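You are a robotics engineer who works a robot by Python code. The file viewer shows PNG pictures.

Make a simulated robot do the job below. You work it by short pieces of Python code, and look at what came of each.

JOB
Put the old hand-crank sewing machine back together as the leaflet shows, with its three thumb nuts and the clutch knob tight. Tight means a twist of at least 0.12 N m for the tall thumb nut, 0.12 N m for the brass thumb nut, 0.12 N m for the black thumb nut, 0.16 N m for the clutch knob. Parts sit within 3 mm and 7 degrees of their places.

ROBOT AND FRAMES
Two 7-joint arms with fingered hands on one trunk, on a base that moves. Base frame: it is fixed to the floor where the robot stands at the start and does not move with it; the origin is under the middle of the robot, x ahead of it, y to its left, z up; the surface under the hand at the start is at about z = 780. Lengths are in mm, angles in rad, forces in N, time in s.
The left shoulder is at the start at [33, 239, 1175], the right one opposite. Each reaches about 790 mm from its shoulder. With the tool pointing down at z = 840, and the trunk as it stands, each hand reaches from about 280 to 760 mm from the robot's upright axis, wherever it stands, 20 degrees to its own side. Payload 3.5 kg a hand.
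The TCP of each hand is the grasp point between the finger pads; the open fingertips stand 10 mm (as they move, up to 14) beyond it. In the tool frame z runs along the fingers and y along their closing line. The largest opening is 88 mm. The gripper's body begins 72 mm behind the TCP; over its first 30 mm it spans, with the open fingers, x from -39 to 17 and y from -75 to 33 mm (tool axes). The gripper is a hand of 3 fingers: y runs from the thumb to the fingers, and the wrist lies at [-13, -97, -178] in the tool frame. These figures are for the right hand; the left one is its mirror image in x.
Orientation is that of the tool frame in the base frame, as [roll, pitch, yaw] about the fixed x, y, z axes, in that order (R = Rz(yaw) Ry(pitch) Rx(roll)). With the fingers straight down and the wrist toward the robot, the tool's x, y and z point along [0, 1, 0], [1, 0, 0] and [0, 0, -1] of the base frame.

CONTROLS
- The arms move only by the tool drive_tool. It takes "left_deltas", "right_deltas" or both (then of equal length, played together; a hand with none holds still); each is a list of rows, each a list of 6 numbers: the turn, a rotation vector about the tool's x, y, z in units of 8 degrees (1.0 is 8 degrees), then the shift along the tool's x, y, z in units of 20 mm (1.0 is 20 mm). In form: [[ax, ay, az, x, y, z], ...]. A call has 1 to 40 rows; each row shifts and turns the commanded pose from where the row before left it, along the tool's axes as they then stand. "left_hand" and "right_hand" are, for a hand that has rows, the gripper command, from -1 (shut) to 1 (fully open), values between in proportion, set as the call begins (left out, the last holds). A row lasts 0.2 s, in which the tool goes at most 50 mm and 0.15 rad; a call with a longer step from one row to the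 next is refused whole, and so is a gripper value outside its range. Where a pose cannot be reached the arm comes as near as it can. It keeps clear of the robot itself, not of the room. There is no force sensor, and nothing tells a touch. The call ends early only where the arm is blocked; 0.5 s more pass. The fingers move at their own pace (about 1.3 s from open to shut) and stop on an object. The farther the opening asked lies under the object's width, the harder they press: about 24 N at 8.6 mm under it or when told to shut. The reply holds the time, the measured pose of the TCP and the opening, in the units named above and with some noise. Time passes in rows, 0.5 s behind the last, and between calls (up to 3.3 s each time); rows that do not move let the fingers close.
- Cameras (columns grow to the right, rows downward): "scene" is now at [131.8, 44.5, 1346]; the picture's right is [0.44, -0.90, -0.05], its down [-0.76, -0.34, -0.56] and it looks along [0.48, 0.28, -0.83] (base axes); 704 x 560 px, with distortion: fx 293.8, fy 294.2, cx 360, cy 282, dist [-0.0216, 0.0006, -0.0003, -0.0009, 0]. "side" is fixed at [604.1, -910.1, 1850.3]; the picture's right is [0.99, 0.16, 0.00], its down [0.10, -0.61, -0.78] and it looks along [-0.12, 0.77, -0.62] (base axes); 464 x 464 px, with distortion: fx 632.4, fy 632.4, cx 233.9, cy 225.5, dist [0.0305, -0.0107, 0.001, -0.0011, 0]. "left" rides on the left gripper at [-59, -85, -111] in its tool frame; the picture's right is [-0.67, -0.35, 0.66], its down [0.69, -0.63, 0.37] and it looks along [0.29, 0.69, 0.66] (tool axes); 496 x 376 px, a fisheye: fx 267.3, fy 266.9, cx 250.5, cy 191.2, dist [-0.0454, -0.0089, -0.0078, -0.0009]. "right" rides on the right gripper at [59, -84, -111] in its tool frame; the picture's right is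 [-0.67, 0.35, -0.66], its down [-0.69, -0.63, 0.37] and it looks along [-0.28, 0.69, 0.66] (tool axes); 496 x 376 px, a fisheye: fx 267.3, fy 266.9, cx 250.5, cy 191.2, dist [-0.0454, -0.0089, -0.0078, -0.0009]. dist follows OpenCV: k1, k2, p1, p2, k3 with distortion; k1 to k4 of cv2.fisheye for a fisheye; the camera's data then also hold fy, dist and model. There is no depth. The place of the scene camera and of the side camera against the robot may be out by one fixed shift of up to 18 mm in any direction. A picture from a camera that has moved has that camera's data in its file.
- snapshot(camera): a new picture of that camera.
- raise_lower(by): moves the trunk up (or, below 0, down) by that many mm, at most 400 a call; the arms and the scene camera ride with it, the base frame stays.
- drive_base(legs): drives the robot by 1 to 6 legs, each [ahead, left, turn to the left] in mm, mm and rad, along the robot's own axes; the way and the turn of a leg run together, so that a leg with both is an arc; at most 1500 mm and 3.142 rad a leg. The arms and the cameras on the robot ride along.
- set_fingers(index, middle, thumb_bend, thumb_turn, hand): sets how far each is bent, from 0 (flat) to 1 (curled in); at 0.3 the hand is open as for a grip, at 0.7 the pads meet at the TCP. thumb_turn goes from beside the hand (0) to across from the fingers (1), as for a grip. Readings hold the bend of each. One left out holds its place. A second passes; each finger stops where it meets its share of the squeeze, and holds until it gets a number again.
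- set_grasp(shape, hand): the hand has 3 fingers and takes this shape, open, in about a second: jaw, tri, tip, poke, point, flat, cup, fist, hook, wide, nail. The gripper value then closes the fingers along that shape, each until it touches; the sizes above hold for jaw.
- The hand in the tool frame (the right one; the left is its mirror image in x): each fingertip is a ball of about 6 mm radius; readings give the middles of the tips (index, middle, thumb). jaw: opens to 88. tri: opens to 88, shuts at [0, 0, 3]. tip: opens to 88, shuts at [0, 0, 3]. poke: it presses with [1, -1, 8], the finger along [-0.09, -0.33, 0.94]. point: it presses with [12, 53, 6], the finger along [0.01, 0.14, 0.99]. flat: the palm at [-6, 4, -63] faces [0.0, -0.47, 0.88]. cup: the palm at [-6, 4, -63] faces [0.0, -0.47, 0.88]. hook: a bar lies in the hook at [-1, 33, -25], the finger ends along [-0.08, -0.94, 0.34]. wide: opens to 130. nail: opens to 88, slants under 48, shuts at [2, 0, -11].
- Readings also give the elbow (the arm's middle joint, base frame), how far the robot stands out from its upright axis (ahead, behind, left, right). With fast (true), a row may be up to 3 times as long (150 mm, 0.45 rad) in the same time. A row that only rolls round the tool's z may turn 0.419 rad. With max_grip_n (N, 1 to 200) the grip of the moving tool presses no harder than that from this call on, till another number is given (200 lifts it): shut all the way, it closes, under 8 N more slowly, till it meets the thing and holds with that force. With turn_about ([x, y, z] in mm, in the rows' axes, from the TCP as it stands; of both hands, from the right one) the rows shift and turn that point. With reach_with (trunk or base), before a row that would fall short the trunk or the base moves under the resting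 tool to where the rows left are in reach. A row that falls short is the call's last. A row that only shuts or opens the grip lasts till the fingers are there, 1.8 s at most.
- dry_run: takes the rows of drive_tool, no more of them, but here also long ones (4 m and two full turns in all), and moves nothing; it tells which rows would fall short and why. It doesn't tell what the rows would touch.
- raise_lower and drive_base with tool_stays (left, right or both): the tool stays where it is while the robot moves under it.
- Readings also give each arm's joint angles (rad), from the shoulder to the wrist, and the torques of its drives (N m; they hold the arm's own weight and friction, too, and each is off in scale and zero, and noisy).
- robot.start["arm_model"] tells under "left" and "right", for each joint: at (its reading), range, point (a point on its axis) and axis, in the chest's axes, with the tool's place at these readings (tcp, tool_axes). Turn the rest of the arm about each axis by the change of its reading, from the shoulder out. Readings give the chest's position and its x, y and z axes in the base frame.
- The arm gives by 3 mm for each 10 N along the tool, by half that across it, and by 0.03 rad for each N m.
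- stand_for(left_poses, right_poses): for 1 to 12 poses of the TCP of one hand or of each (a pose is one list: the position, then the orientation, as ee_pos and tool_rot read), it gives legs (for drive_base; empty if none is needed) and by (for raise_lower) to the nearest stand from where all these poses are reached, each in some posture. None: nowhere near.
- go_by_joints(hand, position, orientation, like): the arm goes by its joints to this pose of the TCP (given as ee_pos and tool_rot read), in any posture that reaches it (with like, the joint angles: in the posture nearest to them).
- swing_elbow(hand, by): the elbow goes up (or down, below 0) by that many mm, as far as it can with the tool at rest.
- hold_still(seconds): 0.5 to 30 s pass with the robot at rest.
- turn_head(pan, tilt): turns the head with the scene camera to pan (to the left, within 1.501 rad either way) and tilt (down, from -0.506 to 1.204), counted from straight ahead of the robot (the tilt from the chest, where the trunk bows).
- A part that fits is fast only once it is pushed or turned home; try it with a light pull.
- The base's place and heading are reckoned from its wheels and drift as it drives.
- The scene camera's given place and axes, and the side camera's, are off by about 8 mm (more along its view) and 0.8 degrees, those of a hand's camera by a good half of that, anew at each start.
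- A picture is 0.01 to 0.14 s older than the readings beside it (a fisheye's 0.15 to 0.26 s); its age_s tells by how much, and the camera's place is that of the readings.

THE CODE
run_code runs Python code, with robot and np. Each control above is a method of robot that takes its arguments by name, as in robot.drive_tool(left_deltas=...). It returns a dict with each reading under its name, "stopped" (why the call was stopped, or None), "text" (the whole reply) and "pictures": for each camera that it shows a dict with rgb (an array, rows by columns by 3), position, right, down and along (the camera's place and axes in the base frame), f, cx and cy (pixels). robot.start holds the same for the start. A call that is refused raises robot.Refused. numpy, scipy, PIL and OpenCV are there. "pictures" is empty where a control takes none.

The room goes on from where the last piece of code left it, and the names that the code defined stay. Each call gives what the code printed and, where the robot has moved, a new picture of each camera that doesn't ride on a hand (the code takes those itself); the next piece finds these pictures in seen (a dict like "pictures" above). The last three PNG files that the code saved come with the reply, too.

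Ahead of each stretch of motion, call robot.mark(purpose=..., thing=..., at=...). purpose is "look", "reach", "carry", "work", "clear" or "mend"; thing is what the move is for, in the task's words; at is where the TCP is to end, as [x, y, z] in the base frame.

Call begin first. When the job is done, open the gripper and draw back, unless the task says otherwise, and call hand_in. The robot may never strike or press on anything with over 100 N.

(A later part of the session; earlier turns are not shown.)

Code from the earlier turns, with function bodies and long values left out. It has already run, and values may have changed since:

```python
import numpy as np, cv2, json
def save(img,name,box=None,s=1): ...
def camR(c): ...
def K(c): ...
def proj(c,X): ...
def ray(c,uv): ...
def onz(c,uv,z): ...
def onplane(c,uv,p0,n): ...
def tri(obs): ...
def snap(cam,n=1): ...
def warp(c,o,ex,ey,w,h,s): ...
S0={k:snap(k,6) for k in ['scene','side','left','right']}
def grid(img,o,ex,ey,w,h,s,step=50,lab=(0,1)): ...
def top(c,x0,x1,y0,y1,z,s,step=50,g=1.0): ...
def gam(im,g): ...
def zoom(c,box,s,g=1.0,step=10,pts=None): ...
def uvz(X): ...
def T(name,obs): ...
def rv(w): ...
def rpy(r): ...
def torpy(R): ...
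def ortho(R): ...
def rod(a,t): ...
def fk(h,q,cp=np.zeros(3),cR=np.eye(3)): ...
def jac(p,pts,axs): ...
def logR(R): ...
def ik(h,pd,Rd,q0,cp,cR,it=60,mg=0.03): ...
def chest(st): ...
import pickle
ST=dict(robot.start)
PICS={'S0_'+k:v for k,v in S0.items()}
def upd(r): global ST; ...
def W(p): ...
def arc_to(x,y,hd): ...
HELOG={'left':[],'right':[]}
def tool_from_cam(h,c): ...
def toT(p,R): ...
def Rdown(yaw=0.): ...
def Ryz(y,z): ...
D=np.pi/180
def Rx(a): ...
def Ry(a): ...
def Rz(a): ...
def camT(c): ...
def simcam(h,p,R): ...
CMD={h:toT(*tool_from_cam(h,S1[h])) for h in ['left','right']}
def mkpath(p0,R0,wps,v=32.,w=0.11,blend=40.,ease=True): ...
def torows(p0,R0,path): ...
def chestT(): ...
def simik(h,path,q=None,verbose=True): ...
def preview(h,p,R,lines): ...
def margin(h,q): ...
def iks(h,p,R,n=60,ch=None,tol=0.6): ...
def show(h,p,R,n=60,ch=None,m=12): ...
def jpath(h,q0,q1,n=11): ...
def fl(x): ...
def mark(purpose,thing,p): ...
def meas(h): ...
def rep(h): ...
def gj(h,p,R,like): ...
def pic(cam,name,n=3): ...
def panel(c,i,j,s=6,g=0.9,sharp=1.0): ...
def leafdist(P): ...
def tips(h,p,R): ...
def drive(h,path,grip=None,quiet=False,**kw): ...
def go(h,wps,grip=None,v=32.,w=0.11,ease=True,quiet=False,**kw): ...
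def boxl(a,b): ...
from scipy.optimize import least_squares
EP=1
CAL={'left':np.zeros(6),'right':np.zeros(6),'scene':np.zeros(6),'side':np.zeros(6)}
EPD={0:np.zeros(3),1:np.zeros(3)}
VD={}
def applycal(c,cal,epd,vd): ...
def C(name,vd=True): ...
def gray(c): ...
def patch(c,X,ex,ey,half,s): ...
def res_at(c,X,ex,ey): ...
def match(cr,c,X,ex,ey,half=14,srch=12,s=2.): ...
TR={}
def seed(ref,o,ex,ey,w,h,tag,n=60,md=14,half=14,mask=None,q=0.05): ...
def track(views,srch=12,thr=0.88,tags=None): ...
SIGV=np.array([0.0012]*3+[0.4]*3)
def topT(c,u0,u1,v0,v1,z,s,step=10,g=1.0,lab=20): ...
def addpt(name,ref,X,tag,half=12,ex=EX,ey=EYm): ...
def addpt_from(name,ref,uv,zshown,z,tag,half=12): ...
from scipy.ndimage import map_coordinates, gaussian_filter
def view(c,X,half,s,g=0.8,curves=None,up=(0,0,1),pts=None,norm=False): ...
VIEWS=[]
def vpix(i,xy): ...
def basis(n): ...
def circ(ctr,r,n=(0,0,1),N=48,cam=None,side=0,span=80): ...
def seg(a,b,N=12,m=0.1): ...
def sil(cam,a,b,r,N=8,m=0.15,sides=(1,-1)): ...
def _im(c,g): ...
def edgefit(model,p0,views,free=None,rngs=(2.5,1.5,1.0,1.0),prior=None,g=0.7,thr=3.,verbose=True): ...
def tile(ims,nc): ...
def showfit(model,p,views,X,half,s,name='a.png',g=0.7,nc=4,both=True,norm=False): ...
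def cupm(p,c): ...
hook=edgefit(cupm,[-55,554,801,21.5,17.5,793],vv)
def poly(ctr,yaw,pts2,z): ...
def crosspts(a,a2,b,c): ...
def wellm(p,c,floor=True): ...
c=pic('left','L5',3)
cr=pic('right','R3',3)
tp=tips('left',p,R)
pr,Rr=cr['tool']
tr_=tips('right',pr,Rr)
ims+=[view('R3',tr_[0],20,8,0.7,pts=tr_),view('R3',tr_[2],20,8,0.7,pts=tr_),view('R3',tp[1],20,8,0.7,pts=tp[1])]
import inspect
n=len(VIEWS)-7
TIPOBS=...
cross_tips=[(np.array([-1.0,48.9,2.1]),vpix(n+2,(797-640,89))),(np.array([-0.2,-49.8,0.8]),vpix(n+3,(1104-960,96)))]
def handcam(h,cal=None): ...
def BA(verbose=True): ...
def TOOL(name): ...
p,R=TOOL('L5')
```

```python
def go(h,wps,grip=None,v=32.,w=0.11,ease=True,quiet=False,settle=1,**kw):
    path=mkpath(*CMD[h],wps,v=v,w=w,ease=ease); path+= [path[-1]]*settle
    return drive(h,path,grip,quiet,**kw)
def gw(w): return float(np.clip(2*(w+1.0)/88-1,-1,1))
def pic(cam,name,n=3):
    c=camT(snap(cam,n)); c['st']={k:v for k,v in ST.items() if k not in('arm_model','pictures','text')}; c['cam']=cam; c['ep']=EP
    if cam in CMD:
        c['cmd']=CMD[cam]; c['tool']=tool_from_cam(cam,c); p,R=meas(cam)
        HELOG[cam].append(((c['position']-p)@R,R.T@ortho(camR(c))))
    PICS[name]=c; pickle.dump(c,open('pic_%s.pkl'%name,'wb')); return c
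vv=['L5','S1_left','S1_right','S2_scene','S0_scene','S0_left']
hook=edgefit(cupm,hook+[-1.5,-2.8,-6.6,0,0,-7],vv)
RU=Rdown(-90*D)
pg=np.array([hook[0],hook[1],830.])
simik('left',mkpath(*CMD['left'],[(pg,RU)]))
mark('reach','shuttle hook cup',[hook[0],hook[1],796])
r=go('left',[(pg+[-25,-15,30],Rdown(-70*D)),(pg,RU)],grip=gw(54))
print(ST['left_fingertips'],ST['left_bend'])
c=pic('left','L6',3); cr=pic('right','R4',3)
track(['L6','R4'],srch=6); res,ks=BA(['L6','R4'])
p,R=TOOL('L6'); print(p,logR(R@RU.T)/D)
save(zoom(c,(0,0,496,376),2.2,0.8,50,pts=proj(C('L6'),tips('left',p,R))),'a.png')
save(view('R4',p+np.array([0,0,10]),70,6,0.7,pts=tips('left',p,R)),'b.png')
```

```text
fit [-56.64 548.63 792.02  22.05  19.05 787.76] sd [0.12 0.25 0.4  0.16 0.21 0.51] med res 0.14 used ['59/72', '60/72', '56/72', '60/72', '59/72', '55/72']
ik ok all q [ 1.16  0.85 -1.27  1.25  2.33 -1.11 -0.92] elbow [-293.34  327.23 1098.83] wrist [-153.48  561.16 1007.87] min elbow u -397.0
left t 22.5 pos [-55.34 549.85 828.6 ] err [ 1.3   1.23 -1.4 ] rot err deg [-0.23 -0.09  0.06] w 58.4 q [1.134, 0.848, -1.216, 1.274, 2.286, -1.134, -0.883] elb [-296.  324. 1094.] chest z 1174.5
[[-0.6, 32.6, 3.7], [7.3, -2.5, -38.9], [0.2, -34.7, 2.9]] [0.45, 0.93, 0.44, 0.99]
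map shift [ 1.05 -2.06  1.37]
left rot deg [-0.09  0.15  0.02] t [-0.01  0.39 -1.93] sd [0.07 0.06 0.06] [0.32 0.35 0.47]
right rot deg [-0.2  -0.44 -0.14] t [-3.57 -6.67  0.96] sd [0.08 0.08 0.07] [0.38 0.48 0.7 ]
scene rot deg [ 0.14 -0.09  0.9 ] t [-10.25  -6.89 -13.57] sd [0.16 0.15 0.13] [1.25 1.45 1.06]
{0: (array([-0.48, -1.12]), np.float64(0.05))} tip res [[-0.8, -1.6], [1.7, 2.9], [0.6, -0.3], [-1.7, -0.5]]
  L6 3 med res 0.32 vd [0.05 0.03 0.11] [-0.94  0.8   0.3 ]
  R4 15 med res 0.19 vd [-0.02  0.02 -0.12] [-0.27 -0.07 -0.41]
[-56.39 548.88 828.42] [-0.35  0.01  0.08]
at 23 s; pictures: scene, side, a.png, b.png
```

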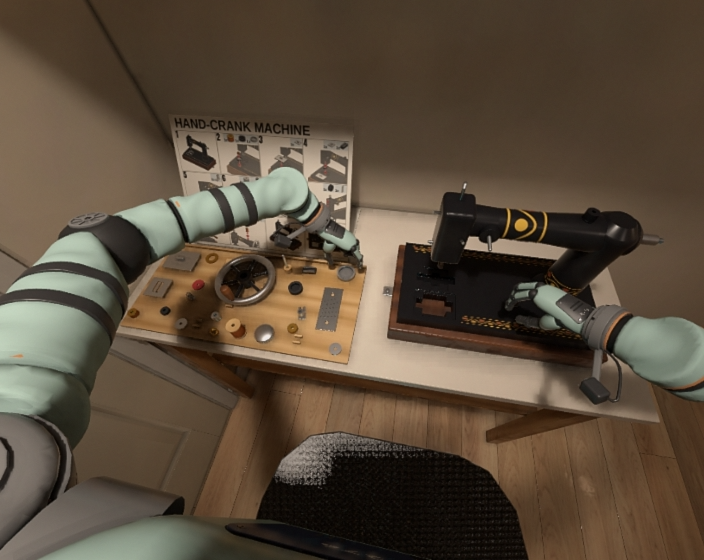

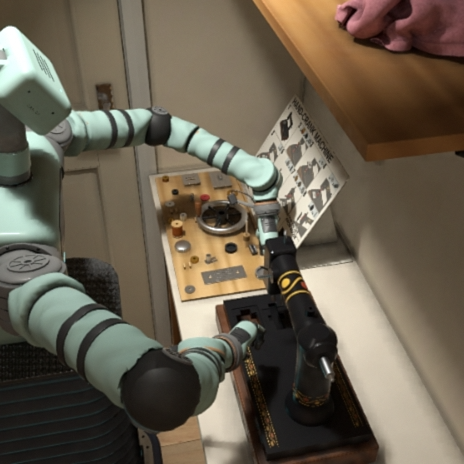

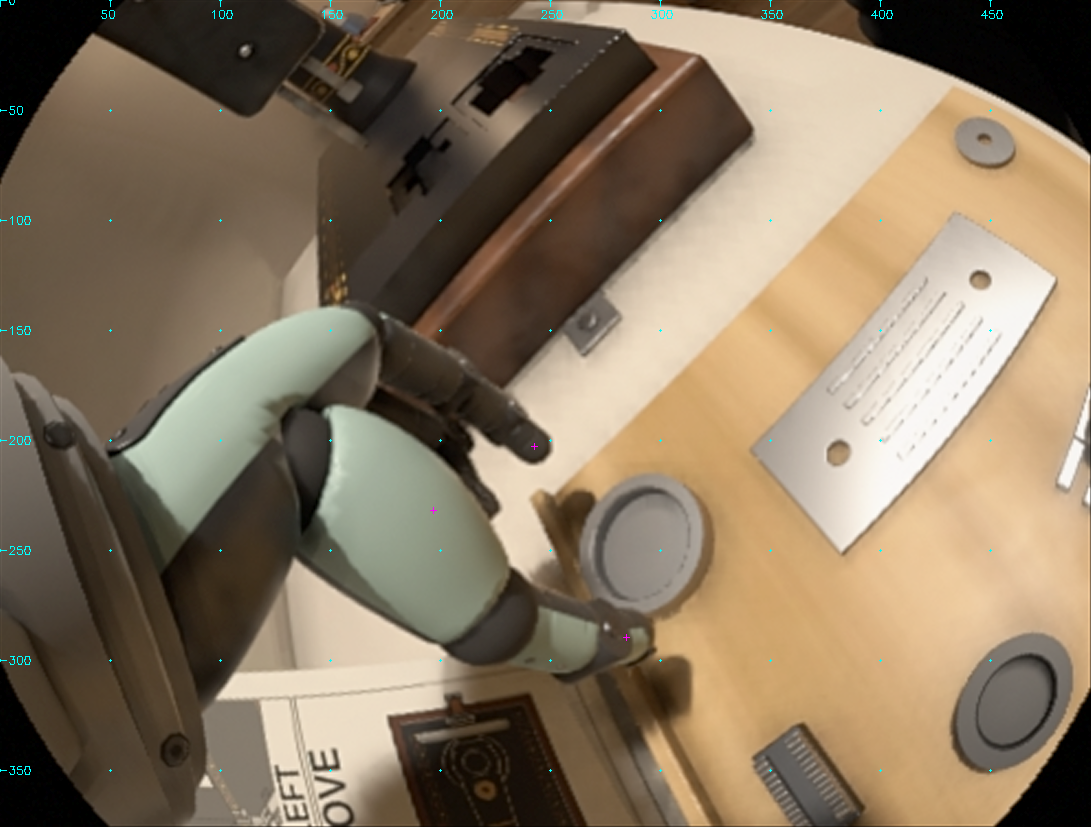

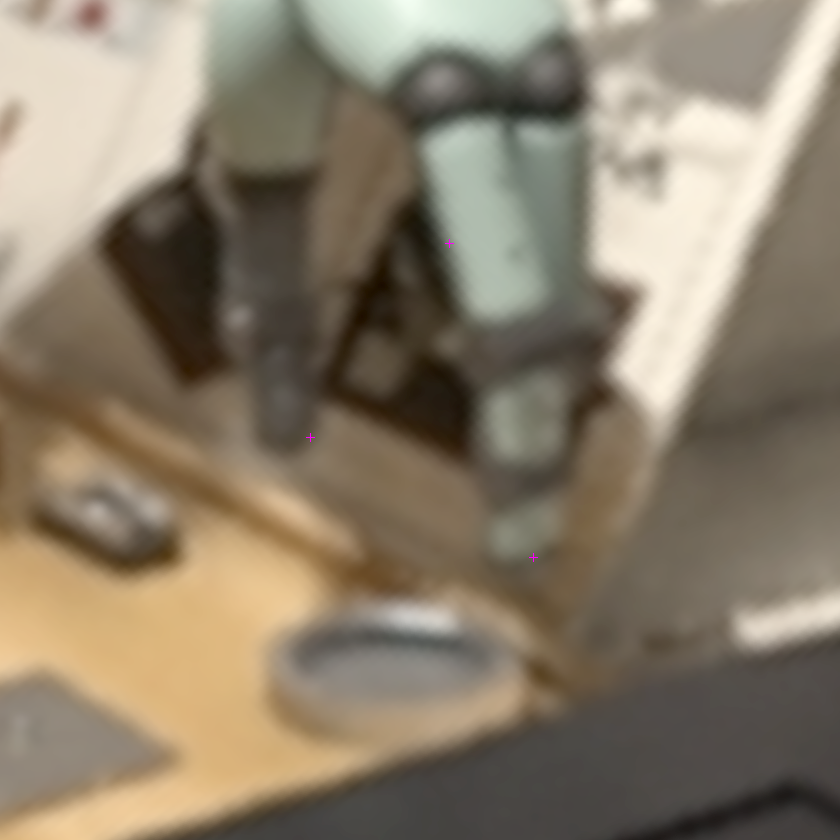

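```python
for v in ['L1','L2','L3','R1','L4']: PICS[v]['loose']=3
def shiftfit(model,p,v,ctr,rngs=(3,1.5,1.0),g=0.7,thr=3.):
    c=C(v) if isinstance(v,str) else v; a,b,_=basis(np.array(ctr)-c['position'])
    P=proj(c,np.vstack(model(p,c))); h,w=c['rgb'].shape[:2]
    if P.min()<6 or P[:,0].max()>w-7 or P[:,1].max()>h-7 or (c['model']=='fisheye' and np.hypot(P[:,0]-c['cx'],P[:,1]-c['cy']).max()>262) or (np.array(ctr)-c['position'])@c['along']<10: return None
    m=lambda q,cc:[x+q[0]*a+q[1]*b for x in model(p,cc)]
    q=edgefit(m,[0,0],[c],rngs=rngs,g=g,thr=thr,verbose=False,prior=[20,20])
    return proj(c,np.array(ctr)+q[0]*a+q[1]*b)[0],q,FITINFO['q']
src=inspect.getsource(edgefit) if False else None
FITINFO={}
def edgefit(model,p0,views,free=None,rngs=(2.5,1.5,1.0,1.0),prior=None,g=0.7,thr=3.,verbose=True,mask=None):
    p=np.array(p0,float); free=np.arange(len(p)) if free is None else np.array(free)
    cs=[C(v) if isinstance(v,str) else v for v in views]; ims=[_im(c,g) for c in cs]
    for rg in rngs:
        obs=[]
        for c,im in zip(cs,ims):
            cu=model(p,c)
            if not cu: obs.append(None); continue
            P=[proj(c,x) for x in cu]; Tn=np.vstack([np.gradient(x,axis=0) for x in P]); P=np.vstack(P)
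            Tn/=np.linalg.norm(Tn,axis=1,keepdims=True)+1e-9; Nn=np.c_[-Tn[:,1],Tn[:,0]]
            ts=np.arange(-rg-0.5,rg+0.51,0.125); prof=0
            x0,y0=np.maximum(np.floor(P.min(0)-rg).astype(int)-6,0); x1,y1=np.maximum(np.ceil(P.max(0)+rg).astype(int)+7,1)
            sub=im[y0:y1,x0:x1]
            if sub.size==0: obs.append(None); continue
            for dt in (-0.7,0,0.7):
                Q=P[:,None]+ts[None,:,None]*Nn[:,None]+dt*Tn[:,None]
                prof=prof+np.stack([map_coordinates(sub[...,k],[Q[...,1]-y0,Q[...,0]-x0],order=3,mode='nearest') for k in range(3)],-1)/3
            G=np.linalg.norm(prof[:,8:]-prof[:,:-8],axis=2)/1.732; tt=ts[4:-4]
            j=(G*np.exp(-0.5*(tt/(1.3*rg))**2)).argmax(1); I=np.arange(len(j))
            for _ in range(6):
                jl=np.maximum(j-1,0); jr=np.minimum(j+1,len(tt)-1)
                j=np.where(G[I,jl]>G[I,j],jl,np.where(G[I,jr]>G[I,j],jr,j))
            gm=G[I,j]; w=np.clip(gm/(4*thr),0,1)*(gm>thr)*(j>0)*(j<len(tt)-1)
            if mask is not None: w=w*mask(c,np.vstack(cu))
            obs.append((P+tt[j][:,None]*Nn,Nn,w))
        def f(y):
            q=p.copy(); q[free]=y; r=[]
            for c,o in zip(cs,obs):
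                if o is not None: r.append(((proj(c,np.vstack(model(q,c)))-o[0])*o[1]).sum(1)*o[2])
            if prior is not None: r.append(((q-np.array(p0))/np.array(prior))[free]*0.5)
            return np.concatenate(r)
        y0_=p[free].copy()
        s=least_squares(lambda y:f(y0_+y-1),np.ones(len(free)),loss='soft_l1',f_scale=0.25,diff_step=1e-3); p[free]=y0_+s.x-1
    w=np.concatenate([o[2] for o in obs if o is not None]); r=s.fun[:len(w)]
    FITINFO['q']=float(np.mean((w>0.3)&(abs(r)<0.45*np.maximum(w,1e-6))))
    if verbose:
        try: sd=np.sqrt(np.diag(np.linalg.inv(s.jac.T@s.jac)))*0.5
        except: sd=None
        print('fit',p,'sd',sd,'q %.2f'%FITINFO['q'],'used',[None if o is None else '%d/%d'%((o[2]>0).sum(),len(o[2])) for o in obs])
    return p
def cylm(p,c):
    u,v,zt,R,zb=p[:5]; return [circ([u,v,zt],R,cam=c,side=-1,span=85),circ([u,v,zb],R,cam=c,side=1,span=85)]
def rectpts(a,b): return [(-a,-b),(a,-b),(a,b),(-a,b)]
def fpm(p,c):
    u,v,z,yaw,a,b,h1,h2,r=p; P=poly((u,v),yaw*D,rectpts(a,b),z); H=poly((u,v),yaw*D,[(0,h1),(0,h2)],z)
    return [seg(P[i],P[(i+1)%4],14,0.08) for i in range(4)]+[circ(H[0],r,N=12),circ(H[1],r,N=12)]
fp=edgefit(fpm,[-72,453,787.5,3,21.5,52.5,35.5,-34,3.6],['L5','L6','S1_right','S1_left'],rngs=(4,3,2,1,1))
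disc1=edgefit(cylm,[-39,365,787,13,786],['L6','S1_right','S1_left','S2_scene','R4'],rngs=(4,3,2,1,1))
case=edgefit(cylm,[-162,485,796,16.3,786],['L5','L6','S1_right','S1_left','S2_scene','R4'],rngs=(4,3,2,1,1))
hk=edgefit(cylm,[-56,547,793,21.8,786],['L5','L6','S1_right','S1_left','S2_scene'],rngs=(4,3,2,1,1))
showfit(fpm,fp,['L5','L6','S1_right'],fp[:3],65,3,'a.png')
showfit(cylm,hk,['L5','L6','R4'],hk[:3],30,6,'b.png')
showfit(cylm,case,['L5','L6','R4'],case[:3],30,6,'c.png')
```

```text
fit [-72.03 449.22 788.88   2.84  22.07  52.8   35.8  -28.42   3.25] sd [0.11 0.07 0.24 0.13 0.09 0.08 0.24 0.26 0.15] q 0.66 used ['47/80', '63/80', '71/80', '72/80']
fit [-38.64 359.7  788.35  13.73 789.08] sd [0.13 0.13 0.26 0.14 0.27] q 0.77 used ['42/48', '48/48', '43/48', '48/48', '29/48']
fit [-162.71  485.67  797.2    16.68  789.84] sd [0.09 0.09 0.33 0.08 0.33] q 0.74 used ['42/48', '43/48', '48/48', '48/48', '48/48', '32/48']
fit [-55.7  545.82 790.77  21.68 789.27] sd [0.16 0.22 0.48 0.18 0.46] q 0.62 used ['42/48', '33/48', '36/48', '47/48', '46/48']
at 23 s; pictures: a.png, b.png, c.png
```

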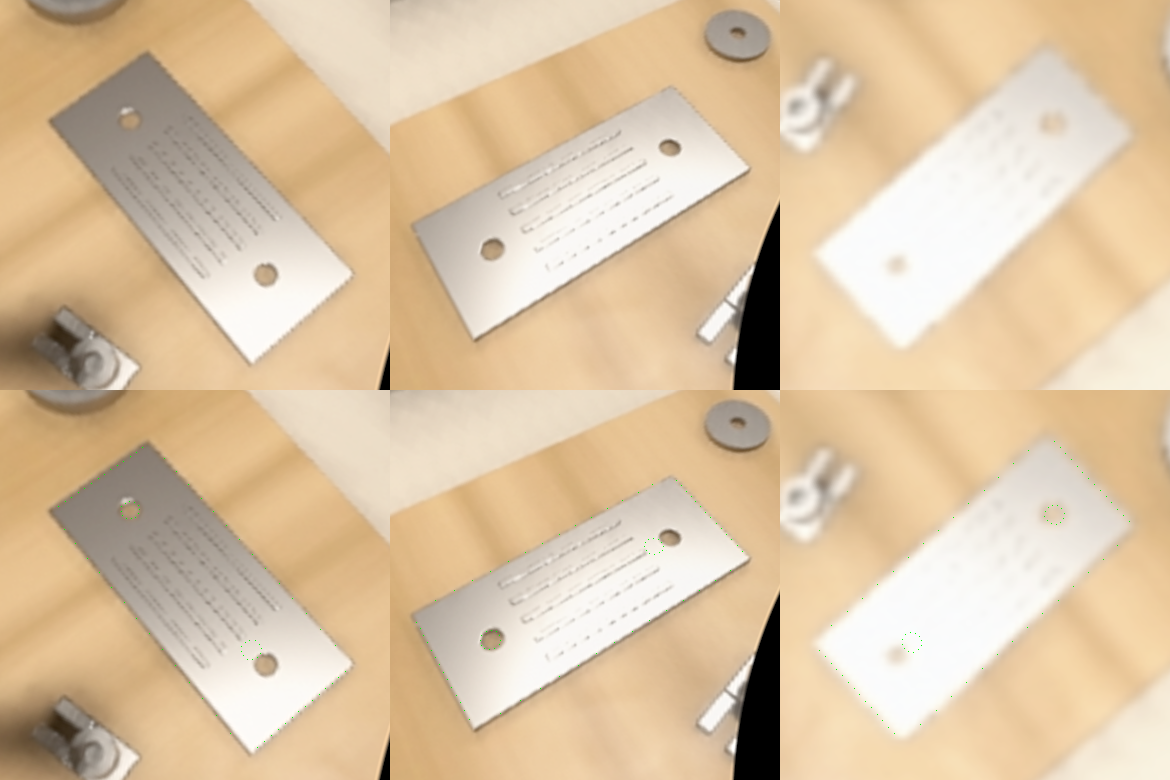

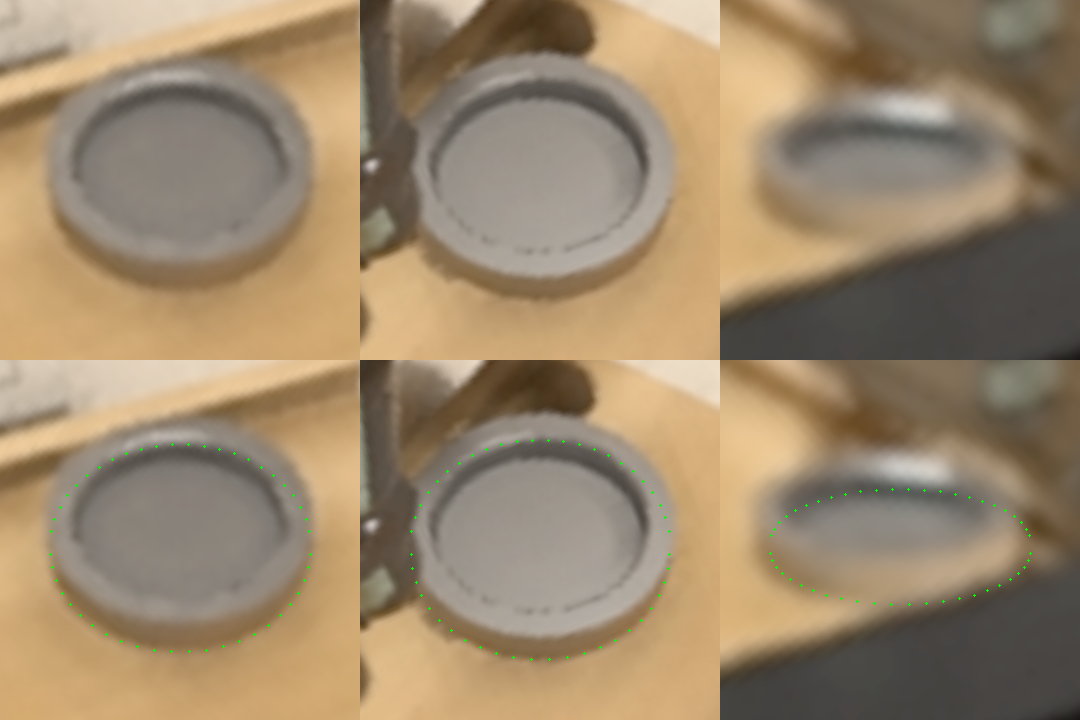

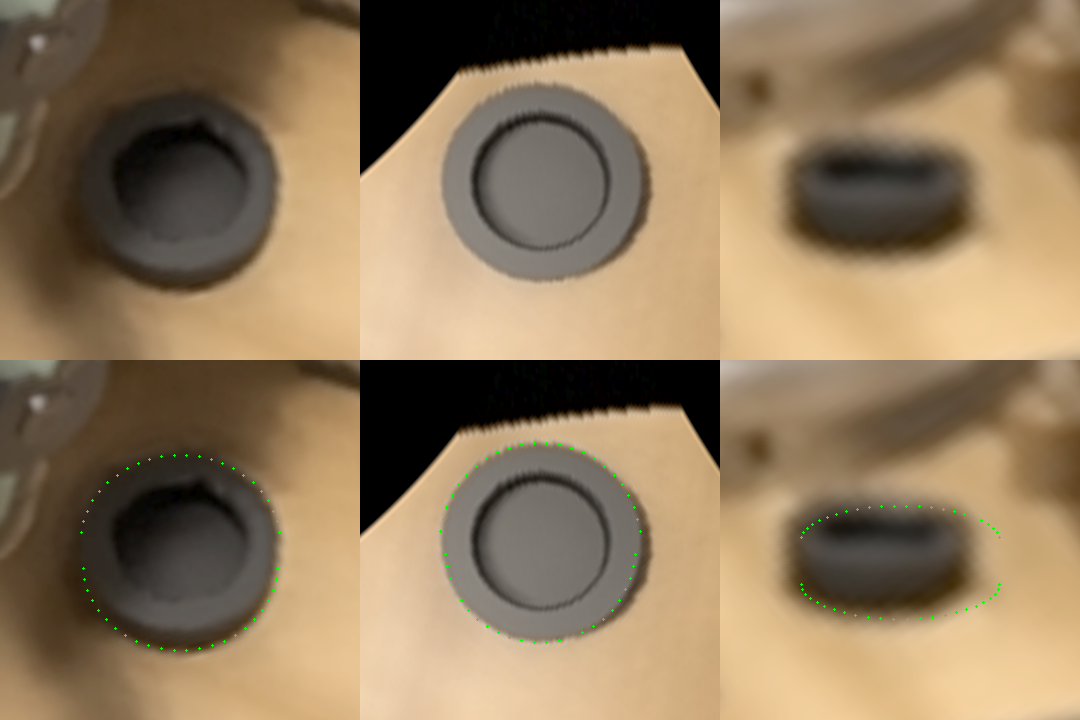

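```python
for k in [k for k,t in TR.items() if t.get('tag') in('bed','tray')]: del TR[k]
for t in TR.values():
    for v in ['R3','R4','L6']: t['obs'].pop(v,None)
for v in ['R3','R4']: VD[v]=VD['R1'].copy()
VD['L6']=np.zeros(6)
def prune(views,n=8):
    for v in views:
        if sum(v in t['obs'] for t in TR.values() if 'ref' in t)<n:
            for t in TR.values():
                if 'ref' in t: t['obs'].pop(v,None)
res,ks=BA(False); track(['R3','R4','L6'],srch=8); prune(['R3','R4','L6'],5); res,ks=BA(['R1','R3','R4','L6'])
fp=edgefit(fpm,[-72,451,787.5,3,22,52.8,35,-35,3.6],['L5','L6','S1_right','S1_left'],rngs=(3,2,1,1))
def fpend(sgn):
    def m(p,c):
        u,v,z,yaw,a,b,h1,h2,r=p; P=poly((u,v),yaw*D,[(-a,sgn*(b-30)),(-a,sgn*b),(a,sgn*b),(a,sgn*(b-30))],z); H=poly((u,v),yaw*D,[(0,h1 if sgn>0 else h2)],z)
        return [seg(P[i],P[i+1],10,0.1) for i in range(3)]+[circ(H[0],r,N=12)]
    return m
LM={}
def setlm(name,model,p,ctr,g=0.7): LM[name]=(model,np.array(p),np.array(ctr,float),g)
def lmobs(views,names=None,qmin=0.55,rngs=(3,1.5,1.0),verbose=True):
    for nme,(model,p,ctr,g) in LM.items():
        if names and nme not in names: continue
        t=TR.setdefault('lm_'+nme,dict(X=ctr.copy(),obs={},tag='lm',sig=0.25)); out={}
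        d=t['X']-ctr; m=lambda q,c:[x+d for x in model(q,c)]
        for v in views:
            o=shiftfit(m,p,v,t['X'],rngs=rngs,g=g)
            if o is not None and o[2]>qmin: t['obs'][v]=o[0]; out[v]=(o[1].round(1).tolist(),round(o[2],2))
            else: t['obs'].pop(v,None)
        if verbose: print(nme,out)
for sg,nm in((1,'fpA'),(-1,'fpB')): setlm(nm,fpend(sg),fp,poly(fp[:2],fp[3]*D,[(0,sg*40)],fp[2])[0])
disc1=edgefit(cylm,[-39,361,787.5,13,786],['L6','S1_right','S1_left','S2_scene'],rngs=(3,2,1,1)); setlm('disc1',cylm,disc1,disc1[:3])
case=edgefit(cylm,[-162.5,486,797,16.3,786],['L5','L6','S1_right','S1_left','S2_scene','R4'],rngs=(3,2,1,1)); setlm('case',cylm,case,case[:3]-[0,0,5])
well=edgefit(wellm,[144.5,462,850,0.3,22.3,35.4,9.9,832],['R4','S1_right','S0_right','S1_scene','S0_scene'],g=0.5,thr=2,rngs=(3,2,1,1)); setlm('well',wellm,well,well[:3],0.5)
allv=['S0_scene','S0_left','S0_right','S1_scene','S1_left','S1_right','S2_scene','L3','L5','L6','R1','R3','R4']
lmobs(allv); res,ks=BA()
```

```text
map shift [-0. -0.  0.]
left rot deg [-0.07  0.22  0.09] t [-0.14  0.47  0.21] sd [0.11 0.09 0.09] [0.38 0.46 0.79]
right rot deg [-0.34 -0.38 -0.05] t [-3.92 -6.66  2.75] sd [0.13 0.13 0.09] [0.47 0.59 1.02]
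scene rot deg [ 0.12 -0.07  0.96] t [-10.53  -7.39 -11.76] sd [0.18 0.17 0.15] [1.54 1.71 1.23]
{0: (array([-1.24, -0.71]), np.float64(0.11))} tip res [[-0.5, -1.6], [0.9, 1.1], [0.3, -0.1], [-2.0, -0.9]]
  R1 68 med res 0.11 vd [ 0.04 -0.03  0.6 ] [-0.28 -1.1   0.75]
fit [-72.72 450.2  790.74   3.1   21.6   52.36  35.01 -35.07   3.3 ] sd [0.11 0.09 0.27 0.19 0.1  0.09 0.26 0.22 0.11] q 0.62 used ['66/80', '63/80', '80/80', '72/80']
fit [-39.04 360.85 789.29  13.28 787.79] sd [0.13 0.14 0.26 0.14 0.3 ] q 0.85 used ['48/48', '48/48', '44/48', '48/48']
fit [-163.1   486.14  797.99   16.37  789.65] sd [0.13 0.12 0.37 0.12 0.46] q 0.66 used ['41/48', '9/48', '48/48', '48/48', '48/48', '27/48']
fit [143.71 460.07 851.41   0.59  22.31  35.33  10.06 832.52] sd [0.14 0.2  0.21 0.29 0.12 0.2  0.18 0.34] q 0.65 used ['74/75', '52/64', '52/64', '69/72', '66/72']
fpA {'S0_scene': ([-0.2, 0.0], 0.81), 'S0_left': ([-1.2, -0.8], 0.64), 'S0_right': ([-0.9, 0.8], 0.76), 'S1_scene': ([0.1, -0.1], 0.9), 'S1_left': ([-0.9, 0.8], 1.0), 'S1_right': ([-0.2, -0.3], 0.6), 'S2_scene': ([0.1, -0.0], 0.88), 'L3': ([-1.0, 0.1], 0.76), 'L5': ([-1.0, 0.1], 0.67), 'L6': ([1.6, 1.3], 0.83), 'R1': ([0.7, 0.6], 0.6)}
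fpB {'S0_scene': ([-0.4, 2.1], 0.69), 'S0_left': ([-0.2, 0.2], 0.86), 'S0_right': ([0.2, 0.4], 1.0), 'S1_scene': ([0.0, 0.1], 0.76), 'S1_left': ([0.5, 1.8], 0.74), 'S1_right': ([0.2, -0.0], 0.9), 'S2_scene': ([0.6, -0.0], 0.79), 'L5': ([-0.6, 0.1], 0.62), 'L6': ([-0.9, -0.3], 0.76)}
disc1 {'S0_scene': ([-0.5, -0.1], 0.92), 'S0_right': ([-0.0, -0.3], 1.0), 'S1_scene': ([-0.3, -0.0], 0.9), 'S1_right': ([0.0, -0.6], 1.0), 'S2_scene': ([-0.2, 0.2], 1.0), 'L6': ([-0.1, -0.0], 0.98), 'R1': ([0.7, -0.7], 0.94), 'R3': ([-4.5, -1.6], 0.94), 'R4': ([-4.4, -1.7], 1.0)}
case {'S0_scene': ([0.1, -0.1], 1.0), 'S0_left': ([-0.2, 0.1], 1.0), 'S1_scene': ([0.3, -0.1], 1.0), 'S1_left': ([0.0, 0.0], 1.0), 'S1_right': ([0.5, -0.2], 1.0), 'S2_scene': ([-0.0, -0.2], 1.0), 'L3': ([-0.0, 0.0], 0.62), 'L5': ([-0.1, -0.0], 0.69), 'R1': ([0.6, 0.1], 0.75), 'R4': ([-7.1, -1.1], 0.71)}
well {'S0_scene': ([0.5, -0.4], 0.82), 'S0_left': ([-0.8, 0.5], 0.72), 'S1_scene': ([0.1, -0.1], 0.81), 'S2_scene': ([0.2, -0.2], 0.72), 'L6': ([2.1, 1.9], 0.66), 'R1': ([1.1, 1.8], 0.72), 'R3': ([-0.6, -0.1], 0.8), 'R4': ([-0.7, -0.1], 0.77)}
map shift [ 0.66 -1.54  0.76]
left rot deg [-0.05  0.31 -0.05] t [-0.44  0.63 -1.73] sd [0.1  0.07 0.07] [0.35 0.42 0.55]
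right rot deg [-0.5  -0.22 -0.18] t [-4.24 -7.48  0.3 ] sd [0.1  0.1  0.07] [0.43 0.5  0.78]
scene rot deg [0.04 0.12 0.91] t [-12.32  -7.4  -14.64] sd [0.16 0.15 0.14] [1.28 1.44 1.04]
{0: (array([-1.02, -0.71]), np.float64(0.1))} tip res [[-0.7, -1.5], [1.6, 3.0], [0.5, -0.0], [-2.0, -0.2]]
  L1 71 med res 0.06 vd [-0.01 -0.01  0.1 ] [-0.81  1.53 -1.02]
  L2 120 med res 0.08 vd [0.08 0.09 0.04] [-1.32 -1.48 -1.69]
  L3 110 med res 0.05 vd [ 0.03 -0.05 -0.1 ] [ 1.89 -0.65  0.45]
  L5 104 med res 0.06 vd [ 0.03 -0.03 -0.1 ] [ 0.79  0.1  -0.1 ]
  L6 4 med res 0.28 vd [-0.02 -0.02  0.11] [-0.41  0.54  0.52]
  R1 72 med res 0.11 vd [-0.04 -0.04  0.79] [ 0.74 -0.72  2.01]
  R3 2 med res 0.25 vd [-0.01 -0.   -0.01] [-0.18 -0.04 -0.17]
  R4 3 med res 0.33 vd [ 0.    0.01 -0.05] [-0.12 -0.03 -0.21]
  S0_left 153 med res 0.07 vd [ 0.03 -0.01 -0.01] [ 0.04  0.21 -0.07]
  S0_right 88 med res 0.06 vd [-0.06 -0.02  0.04] [-0.06 -0.2  -0.2 ]
  S0_scene 156 med res 0.08 vd [-0.01  0.02 -0.  ] [ 0.22 -0.04 -0.26]
  S1_left 162 med res 0.07 vd [-0.12  0.03 -0.01] [-0.02 -0.6   0.09]
  S1_right 146 med res 0.06 vd [ 0.03  0.05 -0.07] [-0.09  0.19  0.15]
  S1_scene 157 med res 0.08 vd [-0.    0.01 -0.01] [-0.2  -0.01  0.25]
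  S2_scene 113 med res 0.07 vd [ 0.01  0.   -0.04] [-0.14 -0.01  0.18]
at 23 s; pictures: none, as the robot has not moved
```

```python
PICS['R1']['loose']=10
res,ks=BA(False)
def cupm2(p,c):
    u,v,zt,R,r,zb=p[:6]
    return [circ([u,v,zt],R,cam=c,side=-1,span=80),circ([u,v,zt],r,cam=c,side=-1,span=80),circ([u,v,zb],R,cam=c,side=1,span=70)]
hook=edgefit(cupm2,[-56,546,796,21.8,17.5,788],['L5','L6','R4'],rngs=(2,1.5,1,1))
showfit(cupm2,hook,['L5','L6','R4'],hook[:3],30,6,'a.png')
p,R=TOOL('L6'); print(p,tips('left',p,R),PICS['L6']['tool'][0],CMD['left'][0])
save(np.hstack([view('R4',p+np.array([0,0,-10]),50,6,0.7,pts=tips('left',p,R)),view('L6',p+np.array([0,0,-10]),50,6,0.7,pts=tips('left',p,R))]),'b.png')
print(edgefit(fpm,fp+[0.6,-1.5,0.5,0,0,0,0,0,0],['L5','L6','S1_right','S1_left','R4'],rngs=(3,2,1,1)))
```

```text
fit [-55.15 545.57 797.22  22.04  16.49 789.78] sd [0.13 0.16 0.35 0.18 0.19 0.34] q 0.58 used ['68/72', '57/72', '42/72']
[-55.71 548.47 828.67] [[-23.11 547.89 825.  ]
 [-58.25 556.06 867.51]
 [-90.41 548.61 825.74]] [-55.29 547.82 828.11] [-56.64 548.63 830.  ]
fit [-71.66 448.83 789.56   2.87  21.77  52.88  35.17 -35.16   3.63] sd [0.08 0.08 0.17 0.11 0.08 0.09 0.18 0.17 0.08] q 0.68 used ['70/80', '79/80', '80/80', '80/80', '69/80']
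[-71.66 448.83 789.56   2.87  21.77  52.88  35.17 -35.16   3.63]
at 23 s; pictures: a.png, b.png
```

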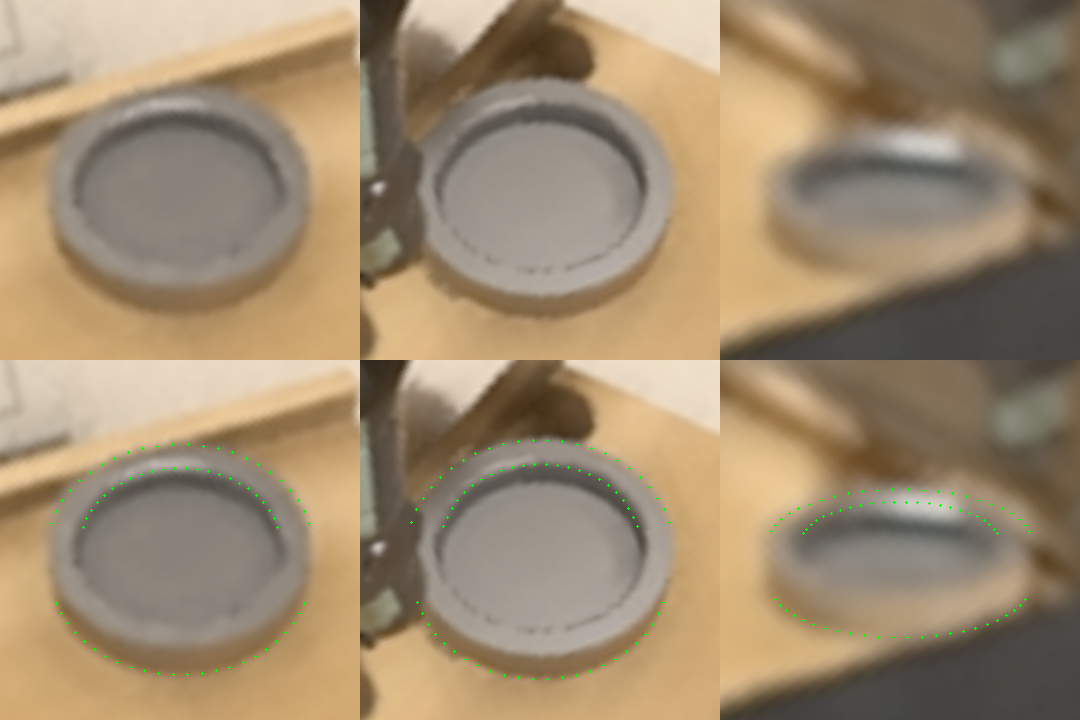

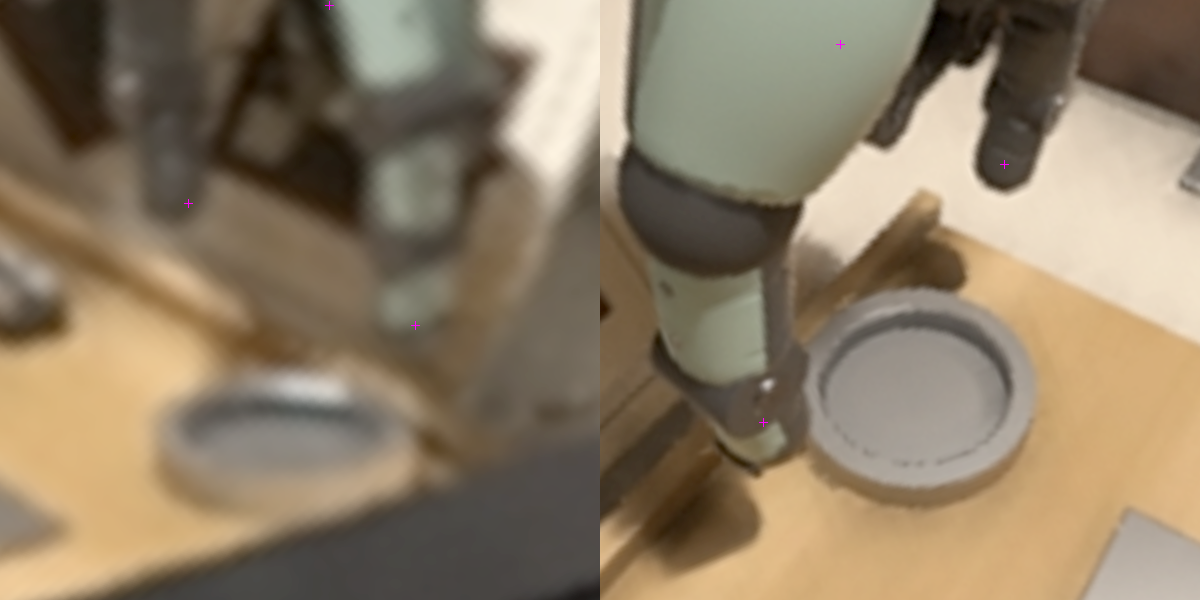

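```python
def hold(h,n=1,grip=None,**kw): return drive(h,[CMD[h]]*n,grip,**kw)
def cur(h):
    c=camT(robot.snapshot(camera=h)['pictures'][h]); return tool_from_cam(h,c)
pg=np.array([hook[0]+0.4,hook[1]+0.2,799.3])
mark('reach','shuttle hook cup',pg)
r=go('left',[(pg,RU)],v=14)
c=pic('left','L7',2); print(c['tool'][0]-pg,ST['left_fingertips'],ST['left_joint torques'])
cr=pic('right','R5',3)
p,R=TOOL('L7')
save(np.hstack([view('R5',p+np.array([0,0,0]),50,6,0.7,pts=tips('left',p,R)),view('L7',p+np.array([0,0,0]),50,6,0.7,pts=tips('left',p,R),curves=cupm2(hook,C('L7')))]),'b.png')
```

```text
left t 24.0 pos [-55.83 545.12 800.5 ] err [-1.08 -0.65  1.2 ] rot err deg [-0.23  0.03  0.17] w 58.4 q [1.103, 0.81, -1.239, 1.222, 2.278, -1.089, -0.949] elb [-292.  324. 1078.] chest z 1174.5
[-0.78 -0.81  0.27] [[-0.6, 32.6, 3.7], [7.3, -2.5, -38.9], [0.2, -34.7, 2.9]] [13.42, 6.2, 5.65, 1.4, 0.32, 0.14, 0.07]
at 24 s; pictures: scene, side, b.png
```

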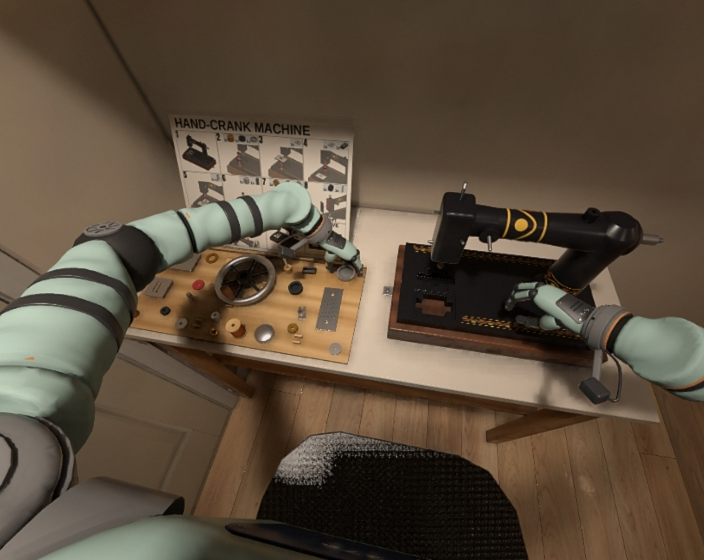

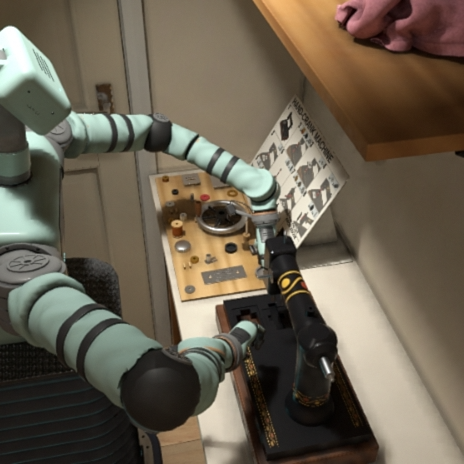

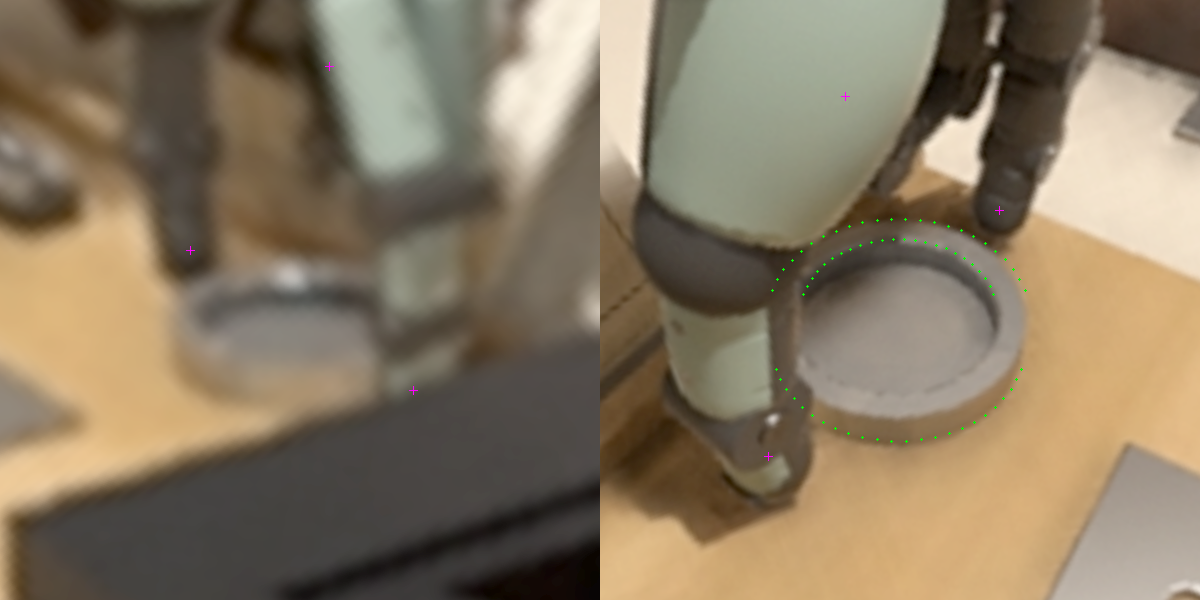

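```python
pg=np.array([hook[0]+0.9,hook[1]+0.7,796.5])
r=go('left',[(pg,RU)],v=3,ease=False)
print(cur('left')[0]-pg,ST['left_joint torques'])
r=hold('left',1,grip=-1,max_grip_n=10)
print(cur('left')[0]-pg,ST['left_fingertips'],ST['left_bend'],ST['left_joint torques'])
c=pic('left','L8',2); cr=pic('right','R6',3)
p,R=TOOL('L8')
save(np.hstack([view('R6',p+np.array([0,0,0]),50,6,0.7,pts=tips('left',p,R)),view('L8',p+np.array([0,0,0]),50,6,0.7,pts=tips('left',p,R),curves=cupm2(hook,C('L8')))]),'b.png')
```

```text
left t 24.7 pos [-54.58 545.62 798.3 ] err [-0.32 -0.66  1.8 ] rot err deg [-0.23  0.03  0.17] w 55.7 q [1.1, 0.805, -1.239, 1.215, 2.276, -1.089, -0.953] elb [-285.  323. 1078.] chest z 1174.5
[-0.58 -0.83  0.84] [12.93, 5.66, 4.7, 1.18, 0.18, 0.08, 0.01]
left t 26.0 pos [-54.17 545.57 798.7 ] err [ 0.09 -0.7   2.2 ] rot err deg [-0.23 -0.21  0.17] w 38.6 q [1.1, 0.805, -1.237, 1.215, 2.278, -1.089, -0.955] elb [-290.  323. 1077.] chest z 1174.5
[-1.67 -0.18  0.28] [[0.2, 25.7, 3.6], [7.6, -2.4, -40.0], [-0.3, -26.3, 2.9]] [0.51, 0.94, 0.52, 1.0] [12.12, 5.9, 4.56, 0.39, -0.01, -0.16, -0.02]
at 26 s; pictures: scene, side, b.png
```

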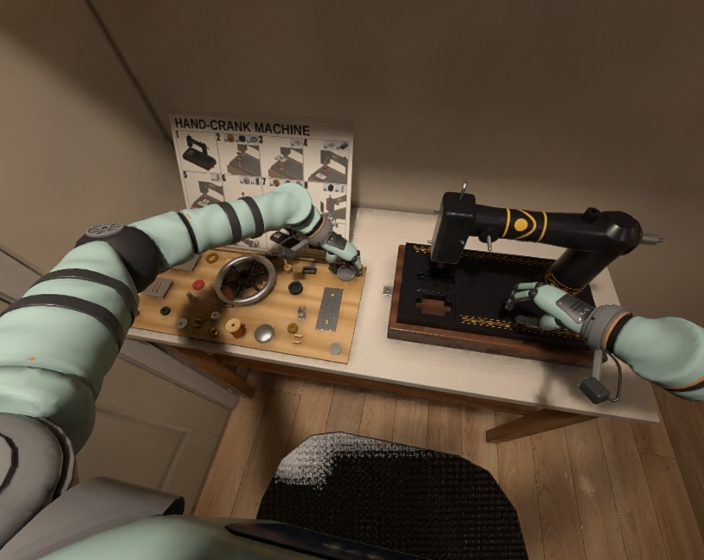

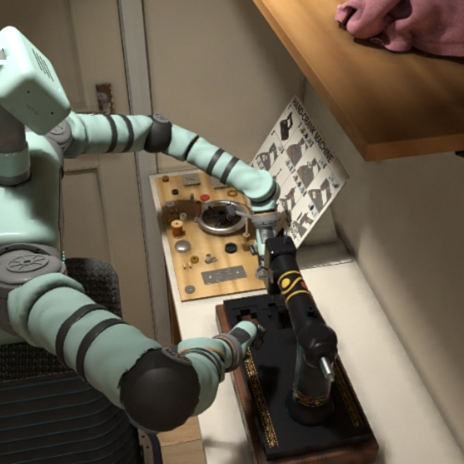

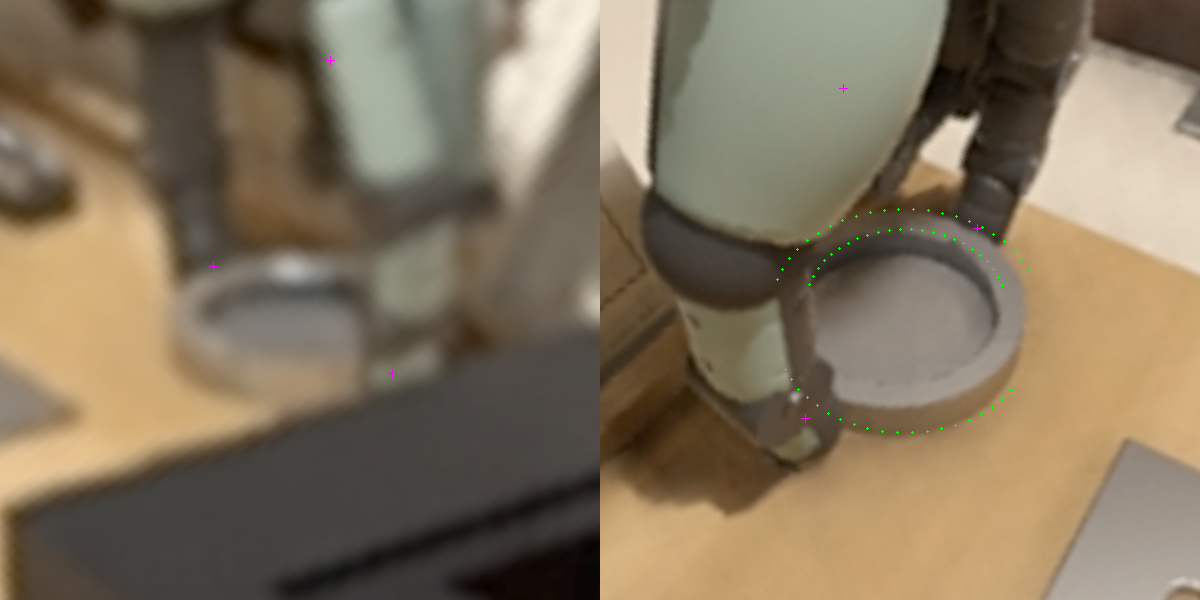

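```python
def toolplane(cname,p,R,x=0,s=3,g=0.8):
    c=C(cname); o=p+R@np.array([x,-170,-230]); im=np.ascontiguousarray(gam(warp(c,o,R[:,1],R[:,2],250,260,s),g))
    for y in range(-160,80,20):
        cv2.putText(im,str(y),(int((y+170)*s)-10,12),0,.38,(0,255,255),1)
        for z in range(-220,30,20): cv2.circle(im,(int((y+170)*s),int((z+230)*s)),1,(0,255,255),-1)
    for z in range(-220,30,20): cv2.putText(im,str(z),(1,int((z+230)*s)+4),0,.38,(0,255,255),1)
    return im
pic('scene','S3_scene',3); pic('side','S3_side',2)
p,R=TOOL('L8'); p0,R0=toT(*tool_from_cam('left',S0['left'])); p0r,R0r=toT(*tool_from_cam('right',S0['right']))
save(np.hstack([toolplane('S0_side',p0r,R0r,s=2.6),toolplane('S0_scene',p0,R0,s=2.6)]),'a.png')
VIEWS.clear()
save(tile([view('R4',[165,505,990],(75,110),4,0.6),view('S2_scene',[165,505,990],(75,110),4,0.6)],2),'b.png')
save(tile([view('L6',[130,520,950],(60,80),4,0.6),view('S0_left',[140,520,990],(75,110),4,0.6),view('S0_right',[165,505,990],(75,110),4,0.6)],3),'c.png')
```

```text
at 26 s; pictures: a.png, b.png, c.png
```

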